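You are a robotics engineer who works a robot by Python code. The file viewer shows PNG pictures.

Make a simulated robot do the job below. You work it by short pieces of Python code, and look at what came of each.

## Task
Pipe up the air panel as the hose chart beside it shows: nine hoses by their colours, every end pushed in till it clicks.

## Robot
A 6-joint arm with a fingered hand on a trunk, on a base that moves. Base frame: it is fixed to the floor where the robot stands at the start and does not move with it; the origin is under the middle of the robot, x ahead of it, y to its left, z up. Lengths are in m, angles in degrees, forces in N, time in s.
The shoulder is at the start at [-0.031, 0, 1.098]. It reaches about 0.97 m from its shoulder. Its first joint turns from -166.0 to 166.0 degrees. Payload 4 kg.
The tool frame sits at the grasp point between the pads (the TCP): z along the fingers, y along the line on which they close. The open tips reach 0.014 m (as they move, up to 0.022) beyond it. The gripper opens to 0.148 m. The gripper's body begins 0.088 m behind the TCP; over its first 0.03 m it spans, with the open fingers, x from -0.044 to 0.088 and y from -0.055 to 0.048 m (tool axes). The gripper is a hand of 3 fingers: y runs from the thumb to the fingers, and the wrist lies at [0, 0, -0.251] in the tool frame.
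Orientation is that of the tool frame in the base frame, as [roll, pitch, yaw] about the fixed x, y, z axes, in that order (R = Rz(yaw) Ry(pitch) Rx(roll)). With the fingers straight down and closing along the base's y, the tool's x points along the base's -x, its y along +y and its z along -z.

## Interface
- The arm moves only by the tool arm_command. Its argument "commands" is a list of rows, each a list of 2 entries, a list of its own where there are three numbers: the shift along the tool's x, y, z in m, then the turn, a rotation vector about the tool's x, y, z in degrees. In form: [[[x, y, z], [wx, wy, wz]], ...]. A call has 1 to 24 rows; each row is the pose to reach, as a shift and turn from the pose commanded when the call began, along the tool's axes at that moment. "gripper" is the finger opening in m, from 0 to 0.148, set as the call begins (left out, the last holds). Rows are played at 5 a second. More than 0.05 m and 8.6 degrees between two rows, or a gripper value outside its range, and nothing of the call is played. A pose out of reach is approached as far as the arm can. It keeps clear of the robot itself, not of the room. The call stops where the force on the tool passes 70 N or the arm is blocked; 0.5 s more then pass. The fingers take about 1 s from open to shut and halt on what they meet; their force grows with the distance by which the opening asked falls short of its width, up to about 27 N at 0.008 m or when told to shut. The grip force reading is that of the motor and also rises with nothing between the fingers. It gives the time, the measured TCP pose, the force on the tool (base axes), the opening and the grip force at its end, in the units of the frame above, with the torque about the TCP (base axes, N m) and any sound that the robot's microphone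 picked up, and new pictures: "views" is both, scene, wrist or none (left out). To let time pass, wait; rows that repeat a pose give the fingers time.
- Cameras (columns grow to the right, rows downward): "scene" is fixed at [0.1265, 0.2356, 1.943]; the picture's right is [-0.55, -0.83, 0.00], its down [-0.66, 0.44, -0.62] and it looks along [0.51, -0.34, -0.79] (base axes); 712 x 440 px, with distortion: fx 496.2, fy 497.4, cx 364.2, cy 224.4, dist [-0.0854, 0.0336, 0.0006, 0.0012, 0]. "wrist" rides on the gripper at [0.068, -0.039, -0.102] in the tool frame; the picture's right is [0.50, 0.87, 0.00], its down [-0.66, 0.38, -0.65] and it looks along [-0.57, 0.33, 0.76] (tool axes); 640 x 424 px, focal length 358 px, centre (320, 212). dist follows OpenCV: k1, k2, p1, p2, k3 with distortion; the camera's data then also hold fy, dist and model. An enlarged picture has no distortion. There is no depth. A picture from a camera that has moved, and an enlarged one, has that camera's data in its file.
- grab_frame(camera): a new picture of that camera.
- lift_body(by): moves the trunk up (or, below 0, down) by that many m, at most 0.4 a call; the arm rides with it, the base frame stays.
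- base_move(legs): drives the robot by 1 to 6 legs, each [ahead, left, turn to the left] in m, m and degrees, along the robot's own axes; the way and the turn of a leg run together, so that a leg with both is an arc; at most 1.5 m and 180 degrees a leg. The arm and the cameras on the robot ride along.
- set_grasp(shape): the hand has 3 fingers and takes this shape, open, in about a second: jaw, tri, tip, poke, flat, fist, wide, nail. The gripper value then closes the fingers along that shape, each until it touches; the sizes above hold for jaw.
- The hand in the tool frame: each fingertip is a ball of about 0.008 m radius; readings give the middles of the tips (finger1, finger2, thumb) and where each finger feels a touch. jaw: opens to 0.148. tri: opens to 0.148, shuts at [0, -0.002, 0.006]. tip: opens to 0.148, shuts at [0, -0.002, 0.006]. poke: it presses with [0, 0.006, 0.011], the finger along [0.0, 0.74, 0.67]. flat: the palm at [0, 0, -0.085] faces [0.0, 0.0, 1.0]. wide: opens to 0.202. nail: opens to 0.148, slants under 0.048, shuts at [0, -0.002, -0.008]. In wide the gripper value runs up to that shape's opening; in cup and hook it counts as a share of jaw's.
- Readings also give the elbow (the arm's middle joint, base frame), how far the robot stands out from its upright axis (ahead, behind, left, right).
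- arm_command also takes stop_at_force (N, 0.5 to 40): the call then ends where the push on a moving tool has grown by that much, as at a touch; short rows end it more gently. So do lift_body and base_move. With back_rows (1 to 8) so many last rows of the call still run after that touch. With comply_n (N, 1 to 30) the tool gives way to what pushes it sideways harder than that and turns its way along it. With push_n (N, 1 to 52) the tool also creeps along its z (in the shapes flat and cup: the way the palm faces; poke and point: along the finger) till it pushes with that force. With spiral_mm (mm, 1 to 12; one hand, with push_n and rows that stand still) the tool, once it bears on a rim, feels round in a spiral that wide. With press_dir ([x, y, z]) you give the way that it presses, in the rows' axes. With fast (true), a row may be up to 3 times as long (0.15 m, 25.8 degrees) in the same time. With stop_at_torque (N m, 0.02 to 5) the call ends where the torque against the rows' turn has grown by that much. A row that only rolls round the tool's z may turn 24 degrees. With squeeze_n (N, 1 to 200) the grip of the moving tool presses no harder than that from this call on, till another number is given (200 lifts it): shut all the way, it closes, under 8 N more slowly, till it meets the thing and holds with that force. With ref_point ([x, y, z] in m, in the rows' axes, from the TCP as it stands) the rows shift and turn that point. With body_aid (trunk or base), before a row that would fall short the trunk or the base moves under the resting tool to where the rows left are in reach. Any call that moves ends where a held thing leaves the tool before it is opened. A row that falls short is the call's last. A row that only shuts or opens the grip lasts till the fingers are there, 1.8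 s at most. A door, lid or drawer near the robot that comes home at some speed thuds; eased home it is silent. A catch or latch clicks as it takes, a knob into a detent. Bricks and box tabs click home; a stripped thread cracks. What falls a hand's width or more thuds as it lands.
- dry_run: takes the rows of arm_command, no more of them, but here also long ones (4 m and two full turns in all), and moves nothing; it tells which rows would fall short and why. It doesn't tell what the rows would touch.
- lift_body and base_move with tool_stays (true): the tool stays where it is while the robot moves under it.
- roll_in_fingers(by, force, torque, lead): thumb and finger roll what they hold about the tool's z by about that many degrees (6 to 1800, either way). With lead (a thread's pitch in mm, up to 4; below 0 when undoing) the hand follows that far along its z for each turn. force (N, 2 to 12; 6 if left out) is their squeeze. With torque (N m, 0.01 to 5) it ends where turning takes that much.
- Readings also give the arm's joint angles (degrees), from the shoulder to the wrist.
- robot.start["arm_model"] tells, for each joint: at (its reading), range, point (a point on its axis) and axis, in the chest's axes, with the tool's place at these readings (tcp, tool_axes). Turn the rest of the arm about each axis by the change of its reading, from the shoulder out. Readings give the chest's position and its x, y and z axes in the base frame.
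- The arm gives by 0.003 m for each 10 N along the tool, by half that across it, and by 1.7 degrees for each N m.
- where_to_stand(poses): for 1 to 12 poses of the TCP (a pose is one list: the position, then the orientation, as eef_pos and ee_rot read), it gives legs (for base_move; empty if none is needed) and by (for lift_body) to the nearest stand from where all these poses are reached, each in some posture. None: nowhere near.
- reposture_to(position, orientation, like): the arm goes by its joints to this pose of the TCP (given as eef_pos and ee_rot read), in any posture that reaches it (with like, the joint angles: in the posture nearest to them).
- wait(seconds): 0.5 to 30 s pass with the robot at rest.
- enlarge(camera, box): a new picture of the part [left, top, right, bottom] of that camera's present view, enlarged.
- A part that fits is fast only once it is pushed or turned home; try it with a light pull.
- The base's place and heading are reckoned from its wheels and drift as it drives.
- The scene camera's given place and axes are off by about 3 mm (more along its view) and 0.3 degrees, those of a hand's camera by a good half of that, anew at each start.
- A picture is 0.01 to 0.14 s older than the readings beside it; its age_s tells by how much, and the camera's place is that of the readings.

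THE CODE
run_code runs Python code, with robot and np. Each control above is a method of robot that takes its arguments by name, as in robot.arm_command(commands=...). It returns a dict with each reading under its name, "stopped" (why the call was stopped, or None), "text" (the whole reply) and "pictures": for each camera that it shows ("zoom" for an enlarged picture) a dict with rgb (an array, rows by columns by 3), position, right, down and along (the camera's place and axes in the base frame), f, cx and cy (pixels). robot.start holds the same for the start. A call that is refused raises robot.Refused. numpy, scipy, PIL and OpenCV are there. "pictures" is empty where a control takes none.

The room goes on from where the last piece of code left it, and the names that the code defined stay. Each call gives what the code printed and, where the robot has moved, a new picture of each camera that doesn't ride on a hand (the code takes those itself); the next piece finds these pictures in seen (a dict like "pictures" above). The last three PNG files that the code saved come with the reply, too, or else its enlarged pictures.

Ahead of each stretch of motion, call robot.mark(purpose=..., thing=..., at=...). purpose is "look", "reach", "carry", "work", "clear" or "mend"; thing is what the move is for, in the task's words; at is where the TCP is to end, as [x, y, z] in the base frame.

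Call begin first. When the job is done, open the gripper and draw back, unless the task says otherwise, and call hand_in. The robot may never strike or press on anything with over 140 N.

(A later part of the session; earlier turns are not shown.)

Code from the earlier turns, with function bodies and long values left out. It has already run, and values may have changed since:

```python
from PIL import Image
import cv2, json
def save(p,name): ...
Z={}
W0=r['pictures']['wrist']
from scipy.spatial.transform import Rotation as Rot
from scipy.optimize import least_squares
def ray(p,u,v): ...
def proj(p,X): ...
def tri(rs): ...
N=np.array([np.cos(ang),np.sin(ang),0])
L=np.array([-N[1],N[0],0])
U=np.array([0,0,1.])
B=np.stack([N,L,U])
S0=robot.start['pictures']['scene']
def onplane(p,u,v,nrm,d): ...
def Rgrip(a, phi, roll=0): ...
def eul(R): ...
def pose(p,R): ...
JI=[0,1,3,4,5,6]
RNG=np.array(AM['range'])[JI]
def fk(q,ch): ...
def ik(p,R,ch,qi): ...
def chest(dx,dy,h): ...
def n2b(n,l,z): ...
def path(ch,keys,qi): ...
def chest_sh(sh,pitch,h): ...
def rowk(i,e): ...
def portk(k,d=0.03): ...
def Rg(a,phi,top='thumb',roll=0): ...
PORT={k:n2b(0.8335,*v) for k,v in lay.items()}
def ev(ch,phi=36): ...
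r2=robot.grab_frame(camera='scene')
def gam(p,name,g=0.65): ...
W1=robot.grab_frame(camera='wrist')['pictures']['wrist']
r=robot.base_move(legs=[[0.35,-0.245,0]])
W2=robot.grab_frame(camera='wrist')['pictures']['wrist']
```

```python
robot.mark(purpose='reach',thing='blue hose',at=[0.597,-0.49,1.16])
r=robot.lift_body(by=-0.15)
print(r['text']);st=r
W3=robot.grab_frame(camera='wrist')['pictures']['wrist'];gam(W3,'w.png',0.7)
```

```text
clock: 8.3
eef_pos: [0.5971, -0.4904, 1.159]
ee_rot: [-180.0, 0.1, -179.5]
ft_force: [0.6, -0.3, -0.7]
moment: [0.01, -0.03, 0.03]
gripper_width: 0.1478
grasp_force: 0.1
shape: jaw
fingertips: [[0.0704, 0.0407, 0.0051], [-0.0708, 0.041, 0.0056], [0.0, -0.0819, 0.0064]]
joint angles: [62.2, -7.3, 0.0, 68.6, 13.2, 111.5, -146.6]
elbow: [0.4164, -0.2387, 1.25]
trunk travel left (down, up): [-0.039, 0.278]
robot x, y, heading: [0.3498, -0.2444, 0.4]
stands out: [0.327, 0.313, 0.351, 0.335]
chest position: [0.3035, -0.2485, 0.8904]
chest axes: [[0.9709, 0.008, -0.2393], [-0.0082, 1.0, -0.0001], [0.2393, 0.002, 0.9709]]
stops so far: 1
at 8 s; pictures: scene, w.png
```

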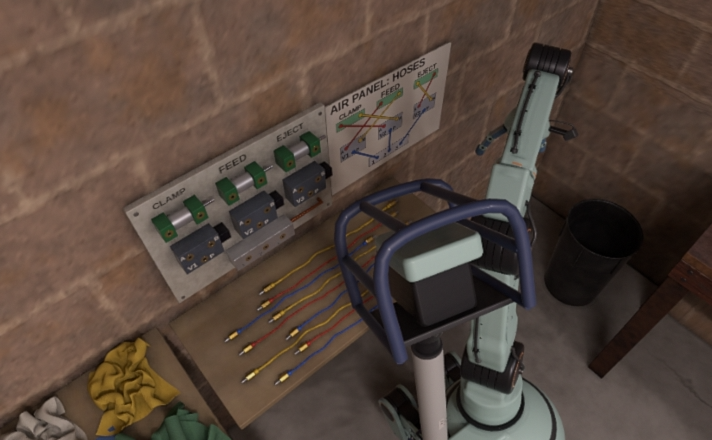

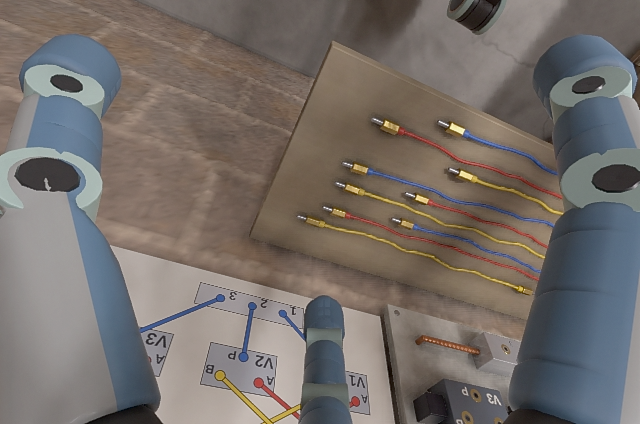

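```python
def zoom(cam,c,s=6,name=None,g=0.8):
    w,h=(640,424) if cam=='wrist' else (712,440)
    hw,hh=w/s/2,h/s/2
    u=min(max(c[0],hw),w-hw);v=min(max(c[1],hh),h-hh)
    p=robot.enlarge(camera=cam,box=[int(round(u-hw)),int(round(v-hh)),int(round(u+hw)),int(round(v+hh))])['pictures']['zoom']
    if name: gam(p,name,g)
    return p
Z['d1']=zoom('wrist',(425,125),6,'a.png');Z['d2']=zoom('wrist',(350,195),6,'b.png');Z['d3']=zoom('wrist',(470,380),4,'c.png')
for k in('d1','d2','d3'):print({a:b for a,b in Z[k].items() if a!='rgb'})
```

```text
{'position': array([ 0.5302, -0.5307,  1.2621]), 'right': array([-0.5064,  0.8623, -0.0008]), 'down': array([0.6514, 0.3831, 0.6549]), 'along': array([ 0.5651,  0.331 , -0.7557]), 'f': 2159.5, 'cx': -314.0, 'cy': 737.3, 'age_s': 0.025}
{'position': array([ 0.5302, -0.5307,  1.2621]), 'right': array([-0.5064,  0.8623, -0.0008]), 'down': array([0.6514, 0.3831, 0.6549]), 'along': array([ 0.5651,  0.331 , -0.7557]), 'f': 2159.5, 'cx': 138.9, 'cy': 314.6, 'age_s': 0.025}
{'position': array([ 0.5302, -0.5307,  1.2621]), 'right': array([-0.5064,  0.8623, -0.0008]), 'down': array([0.6514, 0.3831, 0.6549]), 'along': array([ 0.5651,  0.331 , -0.7557]), 'f': 1430.6, 'cx': -280.0, 'cy': -424.0, 'age_s': 0.025}
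at 8 s; pictures: a.png, b.png, c.png
```

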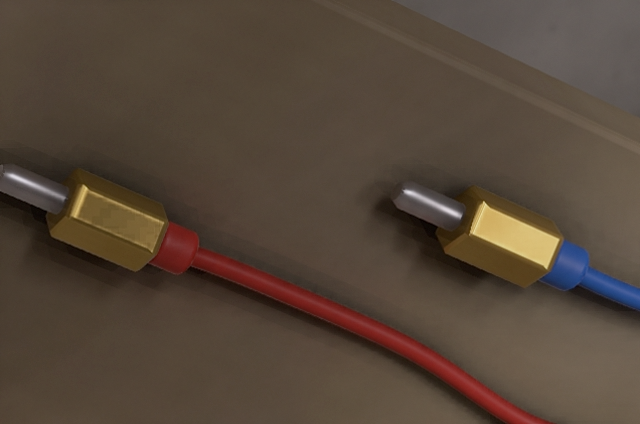

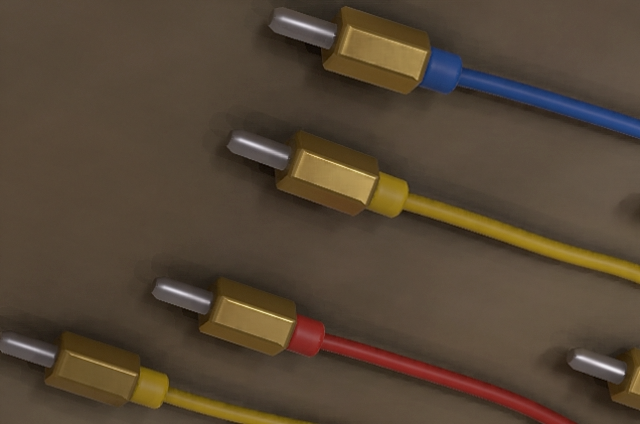

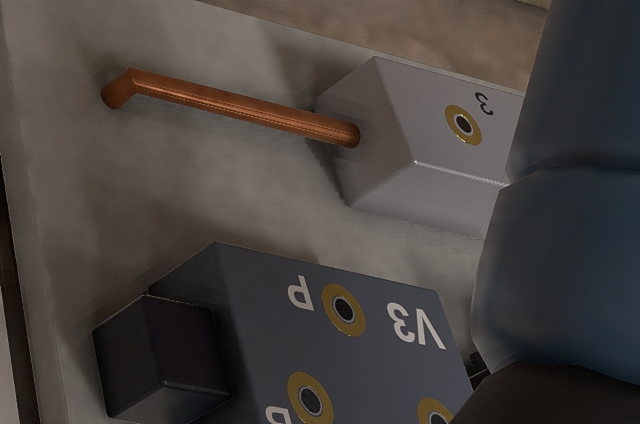

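```python
def fitpts(c,yaw,w,Lh,Ls,Lc):
    a=np.array([np.cos(yaw),np.sin(yaw),0]);s=np.cross(U,a);rc=w/np.sqrt(3)
    d={}
    for k in range(6):
        v=rc*(np.cos(k*np.pi/3)*s+np.sin(k*np.pi/3)*U)
        d['f%d'%k]=c+v;d['r%d'%k]=c-Lh*a+v
    d['tip']=c+Ls*a;d['col']=c-(Lh+Lc)*a
    return d
obs={'tip':(395,190),'f2':(483,201),'f1':(471,228),'r2':(560,237),'r1':(548,265),'f3':(474,186),'f0':(445,255),'f5':(437,232),'r0':(526,288)}
def f(x):
    d=fitpts(np.array([x[0],x[1],0.855]),x[2],x[3],x[4],x[5],0.008)
    return np.concatenate([proj(Z['d1'],d[k])-v for k,v in obs.items()])
s=least_squares(f,[0.63,-0.28,-1.45,0.014,0.022,0.015]);print(s.x,s.fun)
d=fitpts(np.array([s.x[0],s.x[1],0.855]),*s.x[2:],0.008);print(proj(Z['d1'],d['col']))
for nm,k,uv in [('M3','d3',(463,124)),('3P','d3',(344,308)),('3B','d3',(311,400))]:
    o,rr=ray(Z[k],*uv)
    print(nm,B@onplane(Z[k],*uv,N,0.8335),B@onplane(Z[k],*uv,U,PORT[nm][2]))
# stereo of the hex centres between the two heights
for a,b in [((425,85),(455,129)),((376,83),(390,127)),((352,120),(358,170)),((316,169),(315,222))]:
    X,e=tri([ray(W2,*a),ray(W3,*b)]);print(B@X,e)
```

```text
[ 0.6306 -0.2866 -1.3593  0.0124  0.0198  0.0158] [ -0.8569   2.6112  -3.2132  12.9788 -10.2372  16.4084   4.4315   4.8161  -3.2662   6.6903   6.8951  -1.6923  -1.5878 -10.1823   7.6911 -16.2731   0.2545
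 -16.3213]
[578.7161 253.1771]
M3 [ 0.8335 -0.1134  0.9773] [ 0.8365 -0.1095  0.975 ]
3P [ 0.8335 -0.206   1.0618] [ 0.8331 -0.2065  1.062 ]
3B [ 0.8335 -0.2317  1.0934] [ 0.8343 -0.2309  1.093 ]
[ 0.5942 -0.3503  0.8502] [np.float64(0.001855898378245565), np.float64(0.0018558983782454078)]
[ 0.6295 -0.4191  0.8322] [np.float64(0.00041448362260070417), np.float64(0.00041448362260080646)]
[ 0.6987 -0.4306  0.8454] [np.float64(0.0016567715533147118), np.float64(0.001656771553314737)]
[ 0.8195 -0.4459  0.8389] [np.float64(0.000987223207096262), np.float64(0.0009872232070962767)]
at 8 s; pictures: none, as the robot has not moved
```

```python
def crop(p,box,k,name,g=0.7,marks=None):
    a=(255*(p['rgb'].astype(float)/255)**g).astype(np.uint8)[box[1]:box[3],box[0]:box[2]]
    a=cv2.resize(a,None,fx=k,fy=k,interpolation=cv2.INTER_CUBIC)
    Image.fromarray(a).save(name)
crop(Z['d1'],(380,160,620,320),4,'a.png')
crop(Z['d2'],(215,0,475,230),4,'b.png')
```

```text
at 8 s; pictures: a.png, b.png
```

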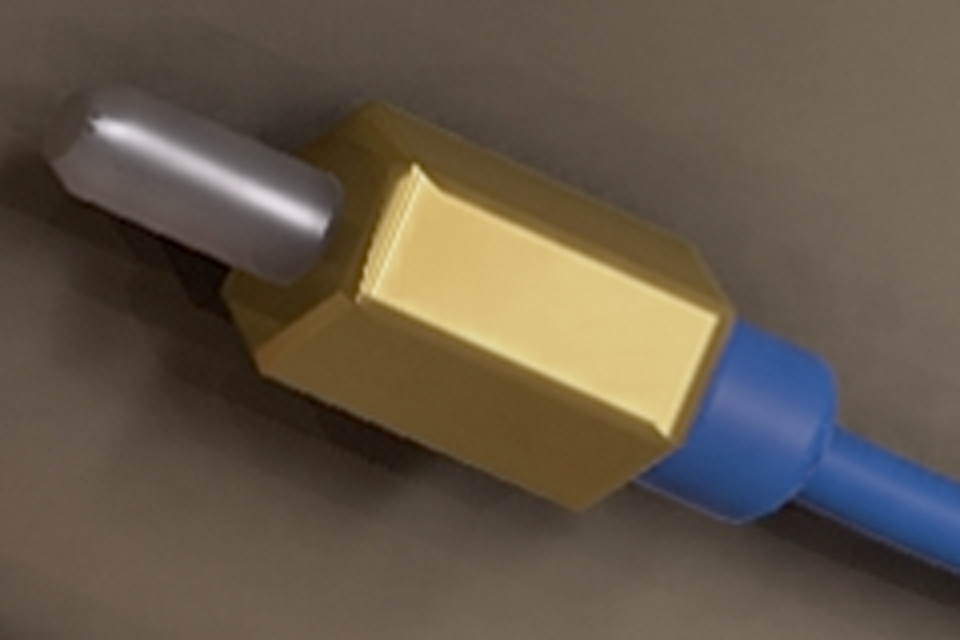

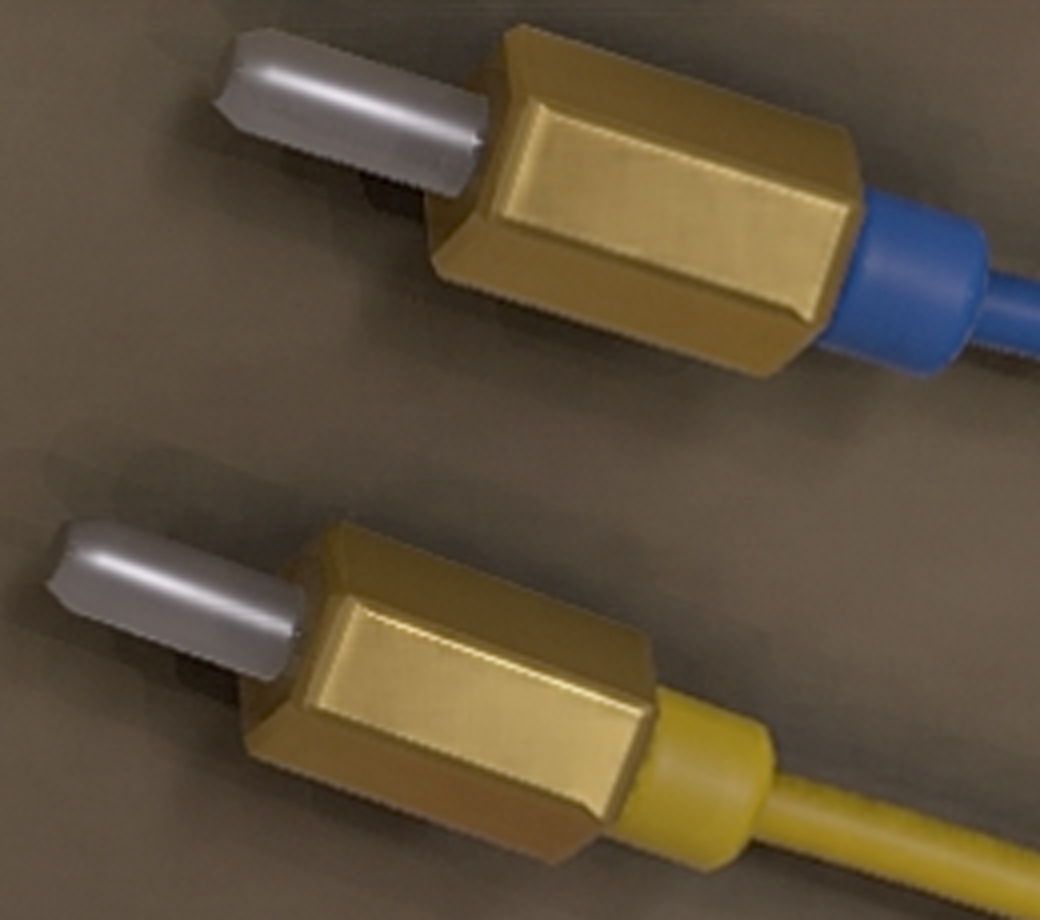

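```python
def fitpts(c,yaw,w,Lh,Ls,Lc,roll):
    a=np.array([np.cos(yaw),np.sin(yaw),0]);s=np.cross(U,a);rc=w/np.sqrt(3)
    d={}
    for k in range(6):
        v=rc*(np.cos(k*np.pi/3+roll)*s+np.sin(k*np.pi/3+roll)*U)
        d['f%d'%k]=c+v;d['r%d'%k]=c-Lh*a+v
    d['tip']=c+Ls*a;d['col']=c-(Lh+Lc)*a
    return d
o4={'tip':(68,128),'f2':(410,160),'f1':(356,298),'r2':(735,308),'r1':(680,448),'f3':(368,98),'r3':(695,243),'f0':(258,370),'f5':(220,292),'r0':(582,513)}
obs={k:(380+v[0]/4-0.375,160+v[1]/4-0.375) for k,v in o4.items()}
def f(x):
    d=fitpts(np.array([x[0],x[1],0.855]),x[2],x[3],x[4],x[5],0.008,x[6])
    return np.concatenate([proj(Z['d1'],d[k])-v for k,v in obs.items()])
s=least_squares(f,[0.63,-0.28,-1.45,0.014,0.022,0.015,0.5]);print(s.x,np.degrees(s.x[[2,6]]),s.fun)
d=fitpts(np.array([s.x[0],s.x[1],0.855]),*s.x[2:6],0.008,s.x[6]);print((proj(Z['d1'],d['col'])-[380,160])*4)
dist=np.linalg.norm(d['tip']-Z['d1']['position']);print('mm per px/4',dist/2159.5/4*1000*(ray(Z['d1'],500,230)[1]@Z['d1']['along']))
CH=(np.array(st['chest position']),Rot.from_matrix(np.array(st['chest axes']).T).as_matrix())
ev(CH)
```

```text
[ 0.6315 -0.2869 -1.4522  0.0126  0.0206  0.0151  0.5236] [-83.2056  29.9973] [ 0.4712 -1.0579 -0.2089  0.5526 -1.0181  0.4823  0.5947  0.4386  0.0179 -0.6344  0.4545 -0.4889 -0.1288 -0.1063 -0.1989 -0.5621  0.0924  2.0476 -0.0683
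 -0.658 ]
[760.4328 430.4854]
mm per px/4 0.05059647401454142
  thumb min [ -83.  -36.   47.  -78.   31. -153.] max [-12.  21. 135. -28.  94. -29.] minJ6 31 err 0.0
  f1 min [-83. -36.  47. -69. -57. -69.] max [-15.  21. 134. 103.  84. 149.] minJ6 3 err 0.0
at 8 s; pictures: none, as the robot has not moved
```

```python
from scipy.spatial.transform import Slerp
from scipy.interpolate import PchipInterpolator, CubicSpline
def meas(r): return np.array(r['eef_pos'],float),Rot.from_euler('xyz',r['ee_rot'],degrees=True).as_matrix()
def qof(r): return np.array(r['joint angles'],float)[JI]
def chof(r): return (np.array(r['chest position']),Rot.from_matrix(np.array(r['chest axes']).T).as_matrix())
CMD=list(meas(st))
def torows(poses):
    p0,R0=CMD
    return [[(R0.T@(p-p0)).tolist(),np.degrees(Rot.from_matrix(R0.T@R).as_rotvec()).tolist()] for p,R in poses]
def brief(r):
    p,R=meas(r)
    print('t',r['clock'],'tcp nlz',B@p,'F nlz',np.round(B@np.array(r['ft_force']),1),'M',r['moment'],'w',r['gripper_width'],'gf',r['grasp_force'],'q',np.round(qof(r)))
    for ln in r['text'].split('\n'):
        k=ln.split(':')[0]
        if k not in('clock','eef_pos','ee_rot','ft_force','moment','gripper_width','grasp_force','shape','joint angles','elbow','trunk travel left (down, up)','robot x, y, heading','stands out','chest position','chest axes','stops so far'): print('   ',ln)
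def send(poses,quiet=False,**kw):
    global st
    for i in range(0,len(poses),24):
        part=poses[i:i+24]
        r=robot.arm_command(commands=torows(part),**kw); st=r
        if r['stopped']:
            CMD[:]=meas(r); brief(r); return r
        CMD[:]=[part[-1][0].copy(),part[-1][1].copy()]
    if not quiet: brief(r)
    return r
def dense(keys,start=None,n=240):
    ks=[start or tuple(CMD)]+list(keys)
    P=np.array([k[0] for k in ks]);Qs=Rot.from_matrix(np.array([k[1] for k in ks]));Q=Qs.as_quat()
    for i in range(1,len(Q)):
        if Q[i]@Q[i-1]<0:Q[i]*=-1
    d=[max(np.linalg.norm(P[i+1]-P[i])/0.045,np.degrees((Qs[i].inv()*Qs[i+1]).magnitude())/8,1e-3)**0.8 for i in range(len(P)-1)]
    t=np.r_[0,np.cumsum(d)];tt=np.linspace(0,t[-1],n)
    Pn=PchipInterpolator(t,P@B.T)(tt)@B;Qn=PchipInterpolator(t,Q)(tt)
    return Pn,Rot.from_quat(Qn)
def sample(Pn,Rn,v=0.04,w=8.0,nmin=1,ease=True):
    c=np.maximum(np.linalg.norm(np.diff(Pn,axis=0),axis=1)/v,np.degrees((Rn[:-1].inv()*Rn[1:]).magnitude())/w)+1e-9
    s=np.r_[0,np.cumsum(c)];tot=s[-1]
    n=max(int(np.ceil(tot+(1.0 if ease and tot>1.5 else 0))),nmin)
    wts=np.ones(n)
    if ease and n>=3: wts[0]=wts[-1]=0.5
    ss=np.minimum(np.cumsum(wts)/wts.sum()*tot,tot)
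    sl=Slerp(s,Rn)
    return [(np.array([np.interp(x,s,Pn[:,j]) for j in range(3)]),sl(x).as_matrix()) for x in ss]
def plan(keys,**kw): return sample(*dense(keys),**kw)
def handpts(p,R):
    a=np.radians(np.arange(0,360,30))
    loc=[[0.048*np.cos(x),0.048*np.sin(x),z] for x in a for z in(-0.088,-0.136)]+[[0.088,-0.03,-0.1],[0.07,-0.058,-0.1],[0.088,-0.03,-0.125],[0.07,-0.058,-0.125]]
    return p+np.array(loc)@R.T
def check(poses,verbose=True):
    q=qof(st);ch=chof(st);Q=[q];E=[];nm=[];zm=[]
    for p,R in poses:
        q,e=ik(p,R,ch,q);Q.append(q);E.append(e)
        h=handpts(p,R);w=p-0.251*R[:,2]
        nm.append(max((h@N).max(),w@N+0.055));zm.append(min(h[:,2].min(),w[2]-0.055))
    Q=np.array(Q);mg=np.minimum(Q-RNG[:,0],RNG[:,1]-Q).min(0)
    if verbose: print('rows',len(poses),'qend',np.round(Q[-1]),'margin',np.round(mg),'min|J6|',round(np.abs(Q[:,4]).min()),'max step',np.round(np.abs(np.diff(Q,axis=0)).max(0)),'err',round(max(E),4),'body max n',round(max(nm),3),'min z',round(min(zm),3))
    return Q
def dry(poses):
    print('dry:',robot.dry_run(commands=torows(poses[:24]))['text'])
PHI=33
def pinch_off(top,r=0.0167,z=0.006):
    return np.array([0,r/2,z]) if top=='thumb' else np.array([-0.866*r/2,-0.5*r/2,z])
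def grip_pose(X,a,top,phi=None,r=0.0167):
    R=Rg(a,phi or PHI,top); return X-R@pinch_off(top,r),R
def dirl(deg): # heading from the wall normal, + to the left
    return np.cos(np.radians(deg))*N+np.sin(np.radians(deg))*L
X=n2b(0.752,0.112-0.008,0.857)
pg,Rg_=grip_pose(X,dirl(84),'f1')
look=(pg-0.03*Rg_[:,2]+0.03*U,Rg_)
mid=(n2b(0.66,-0.12,1.05),Slerp([0,1],Rot.from_matrix([CMD[1],Rg_]))(0.65).as_matrix())
ps=plan([mid,look]);Q=check(ps);print(np.round(Q[::2]));dry(ps)
```

```text
rows 20 qend [-30.   6. 108.  68.  46. -50.] margin [102.  65.  39.  96.  -1.  25.] min|J6| 46 max step [ 7.  4.  3.  7.  6. 10.] err 0.0 body max n 0.789 min z 0.921
[[  62.   -7.   69.   13.  112. -147.]
 [  55.  -11.   73.   13.  114. -135.]
 [  42.  -15.   78.   15.  116. -117.]
 [  29.  -18.   83.   19.  115.  -97.]
 [  15.  -19.   89.   24.  109.  -77.]
 [   2.  -19.   94.   29.  100.  -62.]
 [  -8.  -17.   98.   33.   89.  -50.]
 [ -17.  -13.  102.   39.   76.  -43.]
 [ -23.   -7.  105.   46.   64.  -41.]
 [ -27.   -0.  107.   57.   52.  -44.]
 [ -30.    6.  108.   68.   46.  -50.]]
dry: would fall short: row 3, 4, 5, 6, 7, 8, 9, 10, 11, 12, 13, 14, 15, 16, 17, 18, 19, 20 (row 3: the arm would meet the robot's body; short by 0.007 m and 1.0 degrees; another posture of the arm reaches the last pose; with body_aid the robot looks for a place from which the rows are in reach)
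fingertips at the last pose, as now bent (base frame): [[0.733, 0.221, 0.979], [0.805, 0.156, 0.876], [0.663, 0.153, 0.876]]
at 8 s; pictures: scene
```

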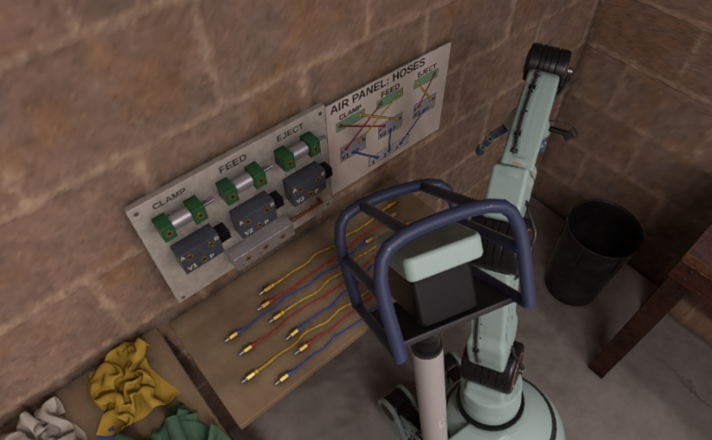

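```python
def jdense(qs,n=200):
    qs=np.array(qs,float);ch=chof(st)
    d=np.maximum(np.abs(np.diff(qs,axis=0)).max(1),1e-3)**0.8;t=np.r_[0,np.cumsum(d)]
    Qn=PchipInterpolator(t,qs)(np.linspace(0,t[-1],n))
    o=[fk(q,ch) for q in Qn]
    return np.array([x[0] for x in o]),Rot.from_matrix(np.array([x[1] for x in o]))
def jplan(keys,seeds=None,**kw):
    ch=chof(st);q,_=ik(*CMD,ch,qof(st));qs=[q]
    for i,k in enumerate(keys):
        if len(k)==6: q=np.array(k,float)
        else:
            q,e=ik(k[0],k[1],ch,seeds[i] if seeds and seeds[i] is not None else q); assert e<1e-3,e
        qs.append(q)
    return sample(*jdense(qs),**kw)
ps=jplan([[10,-5,88,42,80,-88],look],[None,[-30,6,108,68,46,-50]]);Q=check(ps);dry(ps)
print(np.array([B@p for p,R in ps]))
ch=chof(st)
qa=np.array([-30,0,100,30,60,-50.])
def drytest(qt):
    qs=[qof(st)+(qa-qof(st))*s for s in np.linspace(0,1,7)[1:]]+[qa+(qt-qa)*s for s in np.linspace(0,1,9)[1:]]
    t=robot.dry_run(commands=torows([fk(q,ch)[:2] for q in qs]))['text'].split('\n')[0]
    return t
for k in ['M1','M3','1P','3P','3B','CL','ER','FR']:
    for d in (0.02,0.09):
        p,R=grip_pose(PORT[k]-d*N,N,'f1');q,e=ik(p,R,ch,[-40,-20,110,-50,50,110])
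        print(k,d,np.round(q),drytest(q)[:230])
```

```text
rows 22 qend [-30.   6. 108.  68.  46. -50.] margin [102.  77.  39.  96.   4.  25.] min|J6| 46 max step [5. 1. 2. 3. 4. 6.] err 0.0 body max n 0.835 min z 0.921
dry: every row is in reach
fingertips at the last pose, as now bent (base frame): [[0.733, 0.221, 0.979], [0.805, 0.156, 0.876], [0.663, 0.153, 0.876]]
[[ 0.5487 -0.5546  1.1526]
 [ 0.5819 -0.5397  1.14  ]
 [ 0.6137 -0.5215  1.1279]
 [ 0.6436 -0.5001  1.1164]
 [ 0.6714 -0.4758  1.1055]
 [ 0.697  -0.4488  1.0954]
 [ 0.7201 -0.4194  1.086 ]
 [ 0.7406 -0.388   1.0774]
 [ 0.7584 -0.3546  1.0695]
 [ 0.7732 -0.3198  1.0624]
 [ 0.7851 -0.2837  1.056 ]
 [ 0.7939 -0.2466  1.0501]
 [ 0.8004 -0.2093  1.043 ]
 [ 0.8047 -0.1721  1.034 ]
 [ 0.8066 -0.1352  1.023 ]
 [ 0.8058 -0.0988  1.0102]
 [ 0.8022 -0.0633  0.9957]
 [ 0.7957 -0.0289  0.9796]
 [ 0.7862  0.0042  0.9622]
 [ 0.7737  0.0355  0.9435]
 [ 0.7582  0.0647  0.9238]
 [ 0.7493  0.0785  0.9136]]
M1 0.02 [-57.  -0. 109. -81.  48. 157.] every row is in reach
M1 0.09 [-66.  -5. 118. -81.  56. 163.] every row is in reach
M3 0.02 [-45. -11. 120. -83.  37. 155.] every row is in reach
M3 0.09 [-55. -18. 129. -83.  46. 159.] every row is in reach
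1P 0.02 [-67.   9.  85. -70.  62. 142.] every row is in reach
1P 0.09 [-75.   5.  93. -72.  68. 149.] would fall short: row 14 (row 14: the arm would meet the robot's body; short by 0.041 m and 15.0 degrees; the last pose is in reach with the trunk moved by 0.1 m; with body_aid the robot looks for a place from which the rows are i
3P 0.02 [-31. -22. 115. -54.  30. 117.] every row is in reach
3P 0.09 [-40. -32. 123. -59.  38. 124.] every row is in reach
3B 0.02 [-26. -24. 111. -40.  30. 102.] every row is in reach
3B 0.09 [-34. -34. 119. -48.  37. 110.] every row is in reach
CL 0.02 [-73.  20.  49. -63.  77. 120.] every row is in reach
CL 0.09 [-81.  14.  61. -67.  82. 129.] would fall short: row 13, 14 (row 13: the arm would meet the robot's body; short by 0.029 m and 10.0 degrees; the last pose is in reach with the trunk moved by 0.2 m; with body_aid the robot looks for a place from which the rows a
ER 0.02 [-28. -23.  94. -31.  44.  90.] every row is in reach
ER 0.09 [-39. -33. 102. -41.  51.  99.] every row is in reach
FR 0.02 [-56. -11.  85. -56.  60. 116.] every row is in reach
FR 0.09 [-68. -18.  94. -63.  69. 125.] would fall short: row 14 (row 14: the arm would meet the robot's body; short by 0.012 m and 4.0 degrees; the last pose is in reach with the trunk moved by 0.05 m; with body_aid the robot looks for a place from which the rows are i
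at 8 s; pictures: scene
```

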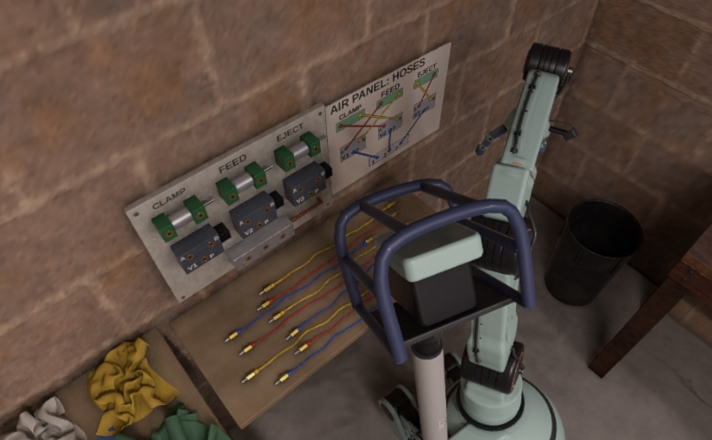

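```python
for via in ([5,-14,102,42,82,-84],[0,-16,104,44,78,-80],[15,-11,100,38,88,-95]):
    ps=jplan([via,look],[None,[-30,6,108,68,46,-50]]);Q=check(ps);dry(ps)
    print(np.array([B@p for p,R in ps]).max(0))
```

```text
rows 20 qend [-30.   6. 108.  68.  46. -50.] margin [102.  70.  39.  96.   4.  25.] min|J6| 46 max step [5. 3. 4. 3. 5. 6.] err 0.0 body max n 0.79 min z 0.921
dry: every row is in reach
fingertips at the last pose, as now bent (base frame): [[0.733, 0.221, 0.979], [0.805, 0.156, 0.876], [0.663, 0.153, 0.876]]
[0.7498 0.0785 1.1506]
rows 20 qend [-30.   6. 108.  68.  46. -50.] margin [102.  68.  39.  96.   4.  25.] min|J6| 46 max step [5. 4. 4. 4. 5. 6.] err 0.0 body max n 0.789 min z 0.921
dry: every row is in reach
fingertips at the last pose, as now bent (base frame): [[0.733, 0.221, 0.979], [0.805, 0.156, 0.876], [0.663, 0.153, 0.876]]
[0.7493 0.0785 1.1513]
rows 20 qend [-30.   6. 108.  68.  46. -50.] margin [102.  73.  39.  96.   4.  25.] min|J6| 46 max step [5. 3. 4. 3. 5. 5.] err 0.0 body max n 0.794 min z 0.921
dry: every row is in reach
fingertips at the last pose, as now bent (base frame): [[0.733, 0.221, 0.979], [0.805, 0.156, 0.876], [0.663, 0.153, 0.876]]
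[0.753  0.0785 1.1482]
at 8 s; pictures: scene
```

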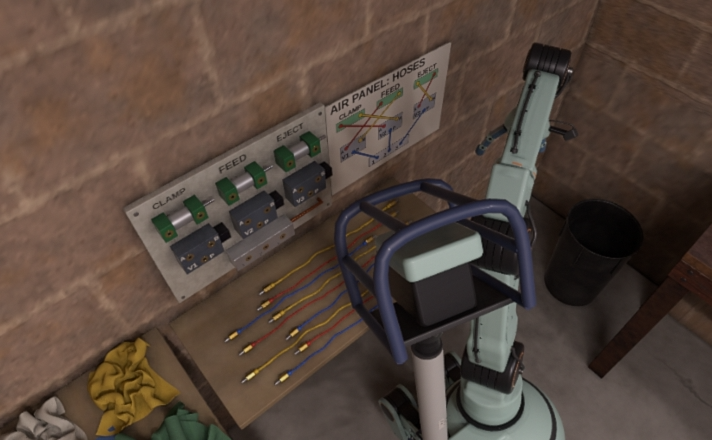

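```python
ps=jplan([[5,-14,102,42,82,-84],look],[None,[-30,6,108,68,46,-50]])
robot.mark(purpose='reach',thing='blue hose, first end',at=pg.tolist())
r=send(ps,gripper=0.032,views='wrist')
Wl=r['pictures']['wrist'];gam(Wl,'w.png',0.8)
print(r['chest position'],meas(r)[0]-CMD[0],np.degrees(Rot.from_matrix(meas(r)[1]@CMD[1].T).as_rotvec()))
zs=zoom('scene',(250,310),4,'a.png')
zw=zoom('wrist',proj(Wl,X),3,'b.png')
```

```text
t 12.7 tcp nlz [0.7462 0.0814 0.9112] F nlz [-0.4 -0.3 -0.7] M [0.02, 0.01, -0.02] w 0.0322 gf 0.0 q [-30.   6. 108.  69.  45. -51.]
    fingertips: [[0.0212, 0.0116, 0.0054], [-0.0202, 0.012, 0.005], [0.0003, -0.0248, 0.0064]]
    joints allow a turn about the tool's z of: [220.0, -120.0]
[0.3037, -0.2486, 0.8904] [-0.0035  0.0025 -0.0024] [ 0.018   0.0135 -0.1099]
at 13 s; pictures: scene, w.png, a.png, b.png
```

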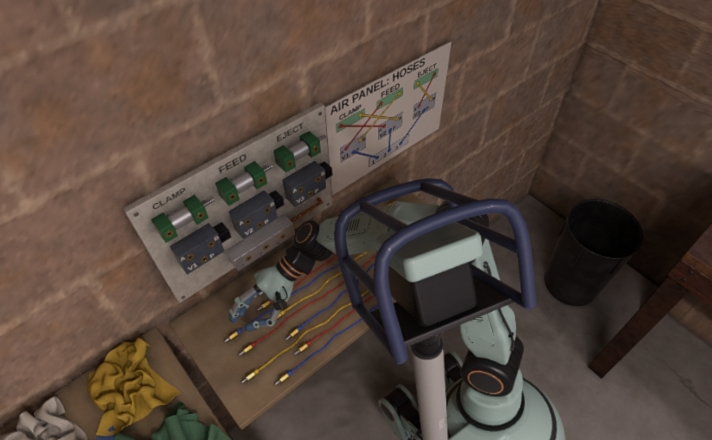

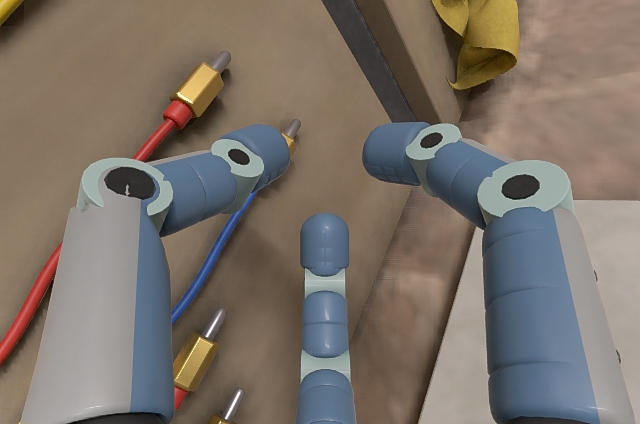

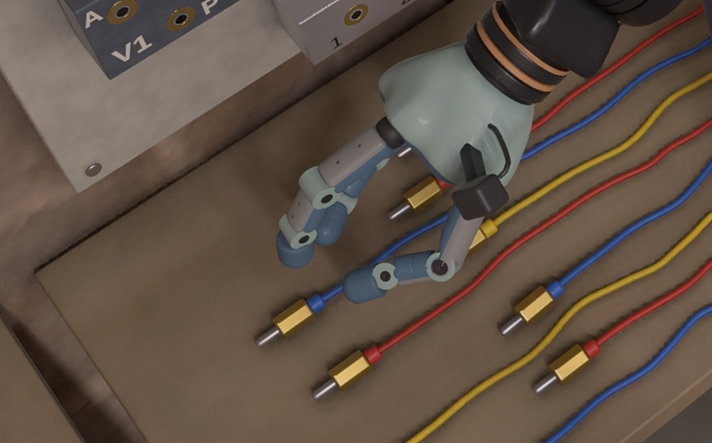

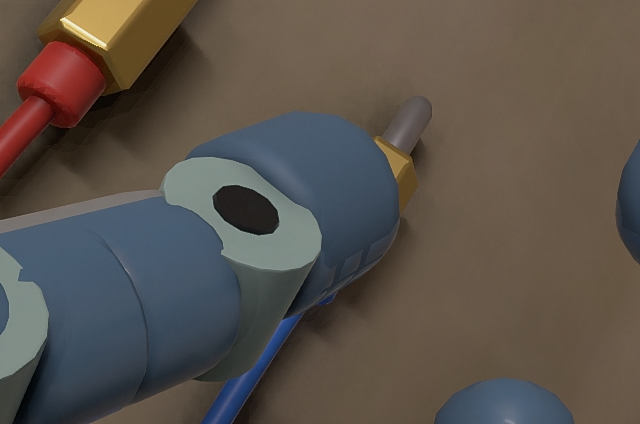

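```python
CMD[:]=meas(st)
def intool(p,r=None):
    t,R=meas(r or st); q=dict(p)
    q['position']=R.T@(np.array(p['position'])-t)
    for k in('right','down','along'): q[k]=R.T@np.array(p[k])
    return q
Wt=intool(Wl);print({k:v for k,v in Wt.items() if k!='rgb'})
for uv in [(132,181),(238,156)]: print('thumb joint',onplane(Wt,*uv,np.array([1.,0,0]),0.009))
print([proj(Wt,t) for t in st['fingertips']])
HW,HL,SL,SR,CL_,CR_=0.013,0.0215,0.015,0.003,0.008,0.005
def comps(c,a,roll):
    a=a/np.linalg.norm(a);s=np.cross(U,a)
    if np.linalg.norm(s)<0.2: s=np.cross(N,a)
    s/=np.linalg.norm(s);w=np.cross(a,s)
    def ring(x,r,n,ph=0):
        t=np.arange(n)*2*np.pi/n+ph;return c+x*a+r*(np.cos(t)[:,None]*s+np.sin(t)[:,None]*w)
    rc=HW/np.sqrt(3)
    stem=np.vstack([ring(0,SR,20),ring(SL-0.002,SR,20),ring(SL,SR*0.6,20)])
    hexa=np.vstack([ring(0,rc*0.87,6,roll),ring(-0.001,rc,6,roll),ring(-HL+0.001,rc,6,roll),ring(-HL,rc*0.87,6,roll)])
    col=np.vstack([ring(-HL,CR_,20),ring(-HL-CL_+0.001,CR_,20),ring(-HL-CL_,CR_*0.85,20)])
    return [stem,hexa,col]
def outline(p,c,a,roll,step=4):
    # edge samples: (component, vertex i, vertex j, t), with outward normals
    C=comps(c,a,roll);UV=[proj(p,x) for x in C]
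    hs=[cv2.convexHull(u.astype(np.float32),returnPoints=False)[:,0] for u in UV]
    front=(np.array(p['position'])-c)@a
    order=[0,1,2] if front>0 else ([2,1,0] if front<-HL else [1,0,2])
    out=[]
    for k in range(3):
        h=hs[k];cen=UV[k].mean(0);acc=0
        occ=[UV[m][hs[m]].astype(np.float32) for m in order[:order.index(k)]]
        for i,j in zip(h,np.roll(h,-1)):
            d=UV[k][j]-UV[k][i];ln=np.linalg.norm(d)
            if ln<1e-6: continue
            n=np.array([d[1],-d[0]])/ln
            if n@(UV[k][i]-cen)<0:n=-n
            while acc<ln:
                t=acc/ln;q=UV[k][i]+t*d;acc+=step
                if any(cv2.pointPolygonTest(o,(float(q[0]),float(q[1])),True)>-2 for o in occ):continue
                out.append((k,i,j,t,n[0],n[1],q[0],q[1]))
            acc-=ln
    return np.array(out)
def lab(p,s=1.0):
    x=cv2.cvtColor((np.asarray(p['rgb']).astype(np.float32)/255),cv2.COLOR_RGB2Lab)
    return cv2.GaussianBlur(x,(0,0),s)*np.array([0.7,1.3,1.3],np.float32)
def samp(im,uv):
    sh=uv.shape[:-1];m=uv.reshape(1,-1,2).astype(np.float32)
    o=[cv2.remap(im,m[:,i:i+30000,0],m[:,i:i+30000,1],cv2.INTER_LINEAR,borderMode=cv2.BORDER_REPLICATE) for i in range(0,m.shape[1],30000)]
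    return np.concatenate(o,1).reshape(*sh,-1)
def fingermask(p,grow=5):
    h=cv2.cvtColor(cv2.GaussianBlur(np.asarray(p['rgb']).astype(np.uint8),(0,0),1.5),cv2.COLOR_RGB2HSV).astype(int)
    m=(((h[...,0]>96)&(h[...,0]<110)&(h[...,1]>55)&(h[...,1]<150))|((h[...,0]>55)&(h[...,0]<90)&(h[...,1]>15)&(h[...,1]<70)&(h[...,2]>60))).astype(np.uint8)
    m=cv2.morphologyEx(m,cv2.MORPH_OPEN,np.ones((9,9),np.uint8))
    return cv2.dilate(m,np.ones((2*grow+1,2*grow+1),np.uint8)).astype(np.float32)
def avec(yaw,pitch): return np.cos(np.radians(pitch))*dirl(yaw)+np.sin(np.radians(pitch))*U
def refine(pics,x0,sig,prior=None,ranges=(10,7,5,4,3,3),xp=None):
    # x = n,l,z (mm) of hex front centre, yaw, pitch, roll (deg)
    x=np.array(x0,float);xp=np.array(x0 if xp is None else xp,float);sig=np.array(sig,float)
    ims=[(lab(p),fingermask(p)) for p in pics]
    un=lambda x:(B.T@x[:3]/1000,avec(x[3],x[4]),np.radians(x[5]))
    for rg in ranges:
        data=[]
        for p,(im,fm) in zip(pics,ims):
            o=outline(p,*un(x));n=o[:,4:6];q=o[:,6:8]
            ok=(q[:,0]>3)&(q[:,1]>3)&(q[:,0]<im.shape[1]-4)&(q[:,1]<im.shape[0]-4)&(samp(fm,q)[:,0]<0.5)
            o,n,q=o[ok],n[ok],q[ok]
            if len(o)<3: continue
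            ds=np.arange(-rg-1,rg+1.01,0.5);pr=samp(im,q[:,None]+ds[None,:,None]*n[:,None])
            g=np.linalg.norm(pr[:,4:]-pr[:,:-4],axis=2);d=ds[2:-2]
            b=(g*np.exp(-0.5*(d/rg)**2)).argmax(1);w=np.clip(g[np.arange(len(b)),b]/8,0,1)
            data.append((p,o,n,q+d[b][:,None]*n,w))
        def f(x):
            C=comps(*un(x));rs=[]
            for p,o,n,tg,w in data:
                UV=[proj(p,c) for c in C];off=np.cumsum([0]+[len(c) for c in C]);A=np.vstack(UV)
                k=off[o[:,0].astype(int)];q=A[k+o[:,1].astype(int)]*(1-o[:,3:4])+A[k+o[:,2].astype(int)]*o[:,3:4]
                e=((q-tg)*n).sum(1);rs.append(0.4*w*np.sign(e)*np.sqrt(2.25*np.log1p(e*e/2.25)))
            rs.append((x-xp)/sig)
            if prior: rs.append(prior(x))
            return np.concatenate(rs)
        s=least_squares(f,x,diff_step=None,x_scale=np.minimum(sig,2));x=s.x
    cov=np.linalg.inv(s.jac.T@s.jac)
    return x,np.sqrt(np.diag(cov)),2*s.cost/max(sum(len(d[1]) for d in data),1)
def un(x): return B.T@np.array(x[:3])/1000,avec(x[3],x[4]),np.radians(x[5])
def search(p,x0,rmm=15,ryaw=15,dyaw=5,dims=(0,1)):
    im=lab(p,1.5);fm=fingermask(p);best=(-1,None)
    g=np.arange(-rmm,rmm+0.1,0.6);G=np.stack(np.meshgrid(g,g),-1).reshape(-1,2)
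    for dy in np.arange(-ryaw,ryaw+0.1,dyaw):
        x=np.array(x0,float);x[3]+=dy;c,a,ro=un(x);x[:3]+=(B@(a-un(x0)[1]))*8;c,a,ro=un(x)
        o=outline(p,c,a,ro,8);n=o[:,4:6];q=o[:,6:8];cm=c-0.008*a
        sh=proj(p,cm+G@B[list(dims)]/1000)-proj(p,cm)
        Q=q[None]+sh[:,None]
        sc=np.minimum(np.linalg.norm(samp(im,Q+3*n)-samp(im,Q-3*n),axis=2),14)
        inside=samp(im,Q-4*n);k=o[:,0]
        sc=sc*np.where(k==1,np.clip((inside[...,2]-22)/8,0,1),np.where(k==0,np.clip((18-np.abs(inside[...,2]))/6,0,1),np.clip((np.hypot(inside[...,1],inside[...,2])-25)/8,0,1)))
        m=samp(fm,Q)[...,0];sc=(sc*(1-m)+4*m).mean(1);b=sc.argmax()
        if sc[b]>best[0]:
            x[list(dims)]+=G[b];best=(sc[b],x)
    return best
def overlay(p,xs,name,extra=(),g=0.8):
    a=(255*(np.asarray(p['rgb']).astype(float)/255)**g).astype(np.uint8).copy()
    for x in xs:
        for q in outline(p,*un(x),6)[:,6:8]: cv2.circle(a,(int(round(q[0])),int(round(q[1]))),1,(0,255,0),-1)
    for X in extra:
        q=proj(p,X);cv2.drawMarker(a,(int(round(q[0])),int(round(q[1]))),(255,0,255),cv2.MARKER_CROSS,9,1)
    Image.fromarray(a).save(name)
zr=zoom('wrist',(225,110),2.6)
sc,x=search(zr,[703,116,855,90,0,30]);print(sc,x)
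for sg in ([5,5,.01,10,.01,.01],[9,9,9,10,5,10]):
    xr,sd,e=refine([zr],x,sg);print(xr,sd,e)
sc,x=search(zw,[752,123,855,90,0,30],ryaw=0);print(sc,x)
xb,sd,e=refine([zw],x,[5,5,.01,3,.01,.01]);print(xb,sd,e)
overlay(zr,[xr,xb],'a.png');overlay(zw,[xb],'b.png')
```

```text
{'position': array([ 0.0669, -0.0377, -0.1045]), 'right': array([ 0.5013,  0.8653, -0.003 ]), 'down': array([-0.6562,  0.3779, -0.653 ]), 'along': array([-0.564 ,  0.3293,  0.7573]), 'f': 357.7, 'cx': 320.0, 'cy': 212.0, 'age_s': 0.03}
thumb joint [ 0.009  -0.0496 -0.0431]
thumb joint [ 0.009  -0.0305 -0.018 ]
[array([375.4086, 146.051 ]), array([317.5715, 222.8244]), array([255.7972, 144.37  ])]
6.427825 [708.4 114.8 855.   90.    0.   30. ]
[709.1198 114.8205 854.9997  89.1258   0.0001  29.9999] [0.0761 0.0838 0.01   0.2753 0.01   0.01  ] 0.18502859678986344
[710.2128 117.917  850.8478  90.7325   4.6205  27.7776] [0.2037 0.5171 0.7745 0.36   1.1071 1.4492] 0.08039980936973025
4.785978 [758.  121.8 855.   90.    0.   30. ]
[758.5352 122.0848 855.      89.1303  -0.      30.    ] [0.1325 0.1281 0.01   0.4335 0.01   0.01  ] 0.04369659476643497
at 13 s; pictures: a.png, b.png
```

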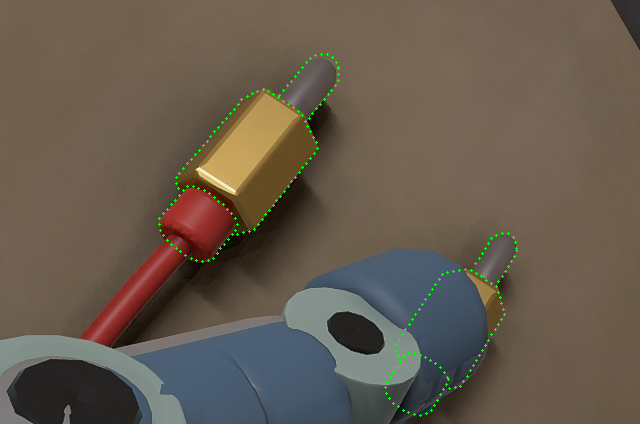

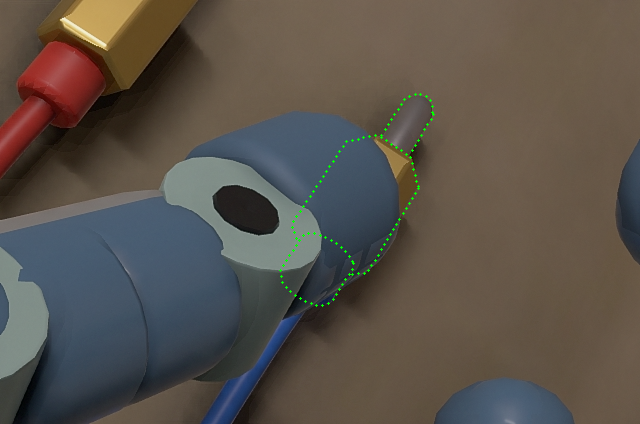

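```python
r=robot.grab_frame(camera='wrist');print(r.keys(),r['text'])
print(Wl['position'],zw['position'],zr['position'],r['pictures']['wrist']['position'])
r2=robot.wait(seconds=0.5);print(r2['text'])
print(meas(st)[0],ps[-1][0],fk(qof(r2),chof(r2))[0])
Wn=robot.grab_frame(camera='wrist')['pictures']['wrist']
print(intool(Wn,r2)['position'])
```

```text
dict_keys(['stopped', 'text', 'taken', 'pictures']) taken
[0.6654 0.106  1.0009] [0.6654 0.106  1.0009] [0.6654 0.106  1.0009] [0.6654 0.106  1.0009]
clock: 13.2
eef_pos: [0.7307, 0.1734, 0.9111]
ee_rot: [142.3, -46.6, 137.7]
ft_force: [-0.3, -0.2, 0.1]
mean force: [0.05, 0.05, -0.06]
moment: [0.05, 0.02, 0.01]
gripper_width: 0.0322
grasp_force: 0.0
shape: jaw
fingertips: [[0.0212, 0.0116, 0.0054], [-0.0202, 0.012, 0.005], [0.0003, -0.0248, 0.0064]]
joint angles: [-30.4, 6.5, 0.0, 108.5, 69.0, 45.3, -51.2]
elbow: [0.4866, -0.2081, 1.2242]
trunk travel left (down, up): [-0.039, 0.278]
robot x, y, heading: [0.3498, -0.2444, 0.4]
stands out: [0.445, 0.313, 0.445, 0.26]
chest position: [0.3037, -0.2485, 0.8904]
chest axes: [[0.9709, 0.008, -0.2395], [-0.0082, 1.0, 0.0], [0.2395, 0.002, 0.9709]]
stops so far: 1
[0.7303 0.1735 0.9112] [0.7338 0.171  0.9136] [0.7315 0.1729 0.9114]
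[ 0.0669 -0.0376 -0.1045]
at 13 s; pictures: scene
```

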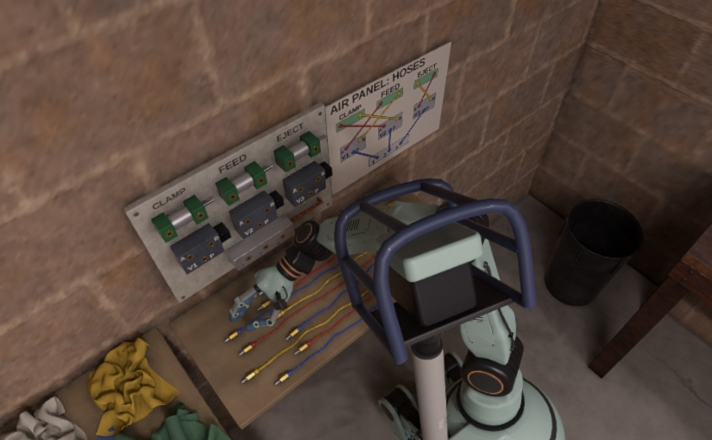

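```python
st=r2;CMD[:]=meas(st)
cn=np.array([0.068,-0.039,-0.102])
ER=lambda e:Rot.from_euler('xyz',e,degrees=True).as_matrix()
views=[(W0,np.array([0.2443,-0.2438,1.3707]),ER([-179.9,0,-179.9])),(W1,np.array([0.2441,-0.2443,1.3101]),ER([-179.9,0,-179.9])),(W2,np.array([0.5973,-0.4901,1.3095]),ER([-180,0,-179.5])),(W3,np.array([0.5971,-0.4904,1.159]),ER([-180,0.1,-179.5])),(Wn,*meas(st))]
for p,t,R in views: print(p['position']-t-R@cn, R.T@(p['position']-t), R.T@p['right'],R.T@p['along'])
Z['t1']=zoom('wrist',(325,190),3,'a.png')
```

```text
[ 0.0013 -0.0019  0.0017] [ 0.0667 -0.0409 -0.1037] [ 0.4978  0.8673 -0.0013] [-0.5674  0.3267  0.7558]
[ 0.0016 -0.0016  0.0005] [ 0.0664 -0.0406 -0.1025] [ 0.4988  0.8668 -0.0014] [-0.5659  0.3269  0.7568]
[-0.0001  0.0003  0.0009] [ 0.0681 -0.0387 -0.1029] [0.4996 0.8663 0.001 ] [-0.568   0.3267  0.7555]
[ 0.0009 -0.0007  0.0012] [ 0.0671 -0.0397 -0.1032] [ 0.4989  0.8667 -0.0001] [-0.5666  0.3261  0.7567]
[ 0.0018 -0.0022  0.0011] [ 0.0669 -0.0376 -0.1045] [ 0.5017  0.865  -0.0024] [-0.5637  0.3289  0.7578]
at 13 s; pictures: a.png
```

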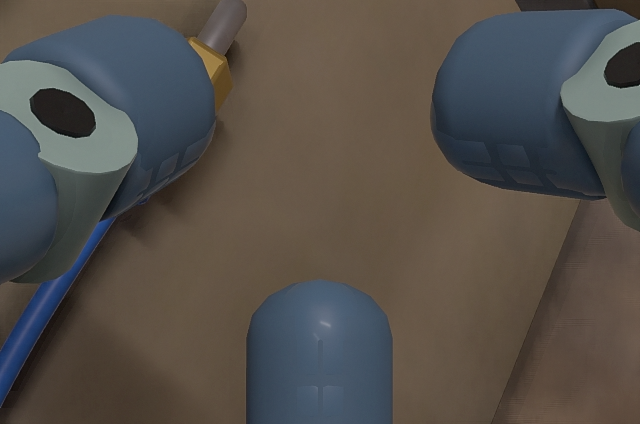

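```python
CAMP=np.array([0.0667,-0.0409,-0.102])
_r=np.array([0.5,0.866,0]);_a=np.array([-0.5666,0.3271,0.7563]);_a/=np.linalg.norm(_a);_r-=_a*(_a@_r);_r/=np.linalg.norm(_r)
CAMR=np.stack([_r,np.cross(_a,_r),_a],1)
LOG=[]
def recam(p,tp=None):
    q=dict(p)
    if 'given' not in q: q['given']=(np.array(p['position']),np.stack([p['right'],p['down'],p['along']],1))
    if tp is not None or 'tcp' not in q: q['tcp']=tp or meas(st)
    t,R=q['tcp'];M=R@CAMR
    q['position']=t+R@CAMP;q['right'],q['down'],q['along']=M[:,0],M[:,1],M[:,2]
    return q
def wzoom(X,s=3):
    return recam(zoom('wrist',proj(recam(Wn),X) if False else proj(camnow(),X),s))
def camnow():
    t,R=meas(st);M=R@CAMR
    return dict(position=t+R@CAMP,right=M[:,0],down=M[:,1],along=M[:,2],f=357.7,cx=320,cy=212)
zr2,zw2=recam(zr),recam(zw)
for zz in(851,855):
    x=xr.copy();x[2]=zz;x[4]=0;x[5]=30
    _,x=search(zr2,x,8,0);x4,sd,e=refine([zr2],x,[5,5,.01,10,.01,.01]);print(x4,e)
    x=xb.copy();x[2]=zz
    _,x=search(zw2,x,8,0);x2,sd,e=refine([zw2],x,[5,5,.01,3,.01,.01]);print(x2,e)
print(refine([zr2],x4,[9,9,9,10,.01,.01]))
c,a,_=un(x2)
X=c-0.017*a+0.002*U
pg,Rg_=grip_pose(X,dirl(86),'f1',r=0.020)
tgt=(pg+0.008*U-0.006*a,Rg_)
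ps=plan([tgt],v=0.025);check(ps)
robot.mark(purpose='reach',thing='blue hose, first end',at=pg.tolist())
r=send(ps,stop_at_force=3);CMD[:]=meas(st)
print(B@(tgt[0]-CMD[0]))
z1=wzoom(c-0.008*a,2.6);_,x=search(z1,x2,8,5);x3,sd,e=refine([z1],x,[5,5,.01,10,.01,.01]);print(x3,e);print(refine([z1],x3,[9,9,9,10,.01,.01]))
print('stereo',refine([z1,zw2],x3,[9,9,9,10,.01,.01]))
t,R=meas(st);overlay(z1,[x3],'a.png',[t+R@np.array(f) for f in st['fingertips']])
zs=zoom('scene',(240,330),6,'b.png')
```

```text
[707.1808 116.1225 850.9997  90.0312   0.0001  29.9999] 0.17015397745818392
[756.6855 123.2266 851.      89.2102  -0.0001  30.    ] 0.04655730325251832
[706.4595 113.6814 854.9997  90.0683  -0.0002  30.    ] 0.09065315088345945
[754.1958 120.3882 854.9999  88.7466  -0.0001  30.    ] 0.07915732751651387
(array([708.6065, 120.0955, 845.132 ,  89.573 ,  -0.0002,  30.    ]), array([0.1743, 0.4123, 0.6717, 0.2424, 0.01  , 0.01  ]), np.float64(0.08692815868378143))
rows 3 qend [-31.  12. 107.  71.  45. -56.] margin [133.  90.  38.  93.  70. 116.] min|J6| 45 max step [0. 3. 1. 1. 0. 2.] err 0.0 body max n 0.796 min z 0.884
t 15.1 tcp nlz [0.7563 0.0949 0.8778] F nlz [ 0.2  0.1 -0.5] M [-0.05, 0.0, 0.02] w 0.0322 gf 0.1 q [-31.  12. 106.  71.  46. -56.]
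    fingertips: [[0.0212, 0.0116, 0.0054], [-0.0202, 0.012, 0.005], [0.0003, -0.0248, 0.0064]]
    joints allow a turn about the tool's z of: [220.0, -110.0]
[-0.0026  0.0029 -0.0011]
[753.1362 119.1964 854.9997  88.5574  -0.0003  30.    ] 0.1170720246207078
(array([757.0503, 123.6058, 849.3598,  88.8539,  -0.0002,  30.    ]), array([0.4232, 0.4754, 0.6366, 0.3738, 0.01  , 0.01  ]), np.float64(0.07738184965364218))
stereo (array([757.6491, 124.3007, 848.746 ,  88.4306,  -0.0001,  30.    ]), array([0.3878, 0.4526, 0.5998, 0.3384, 0.01  , 0.01  ]), np.float64(0.10643778589106004))
at 15 s; pictures: scene, a.png, b.png
```

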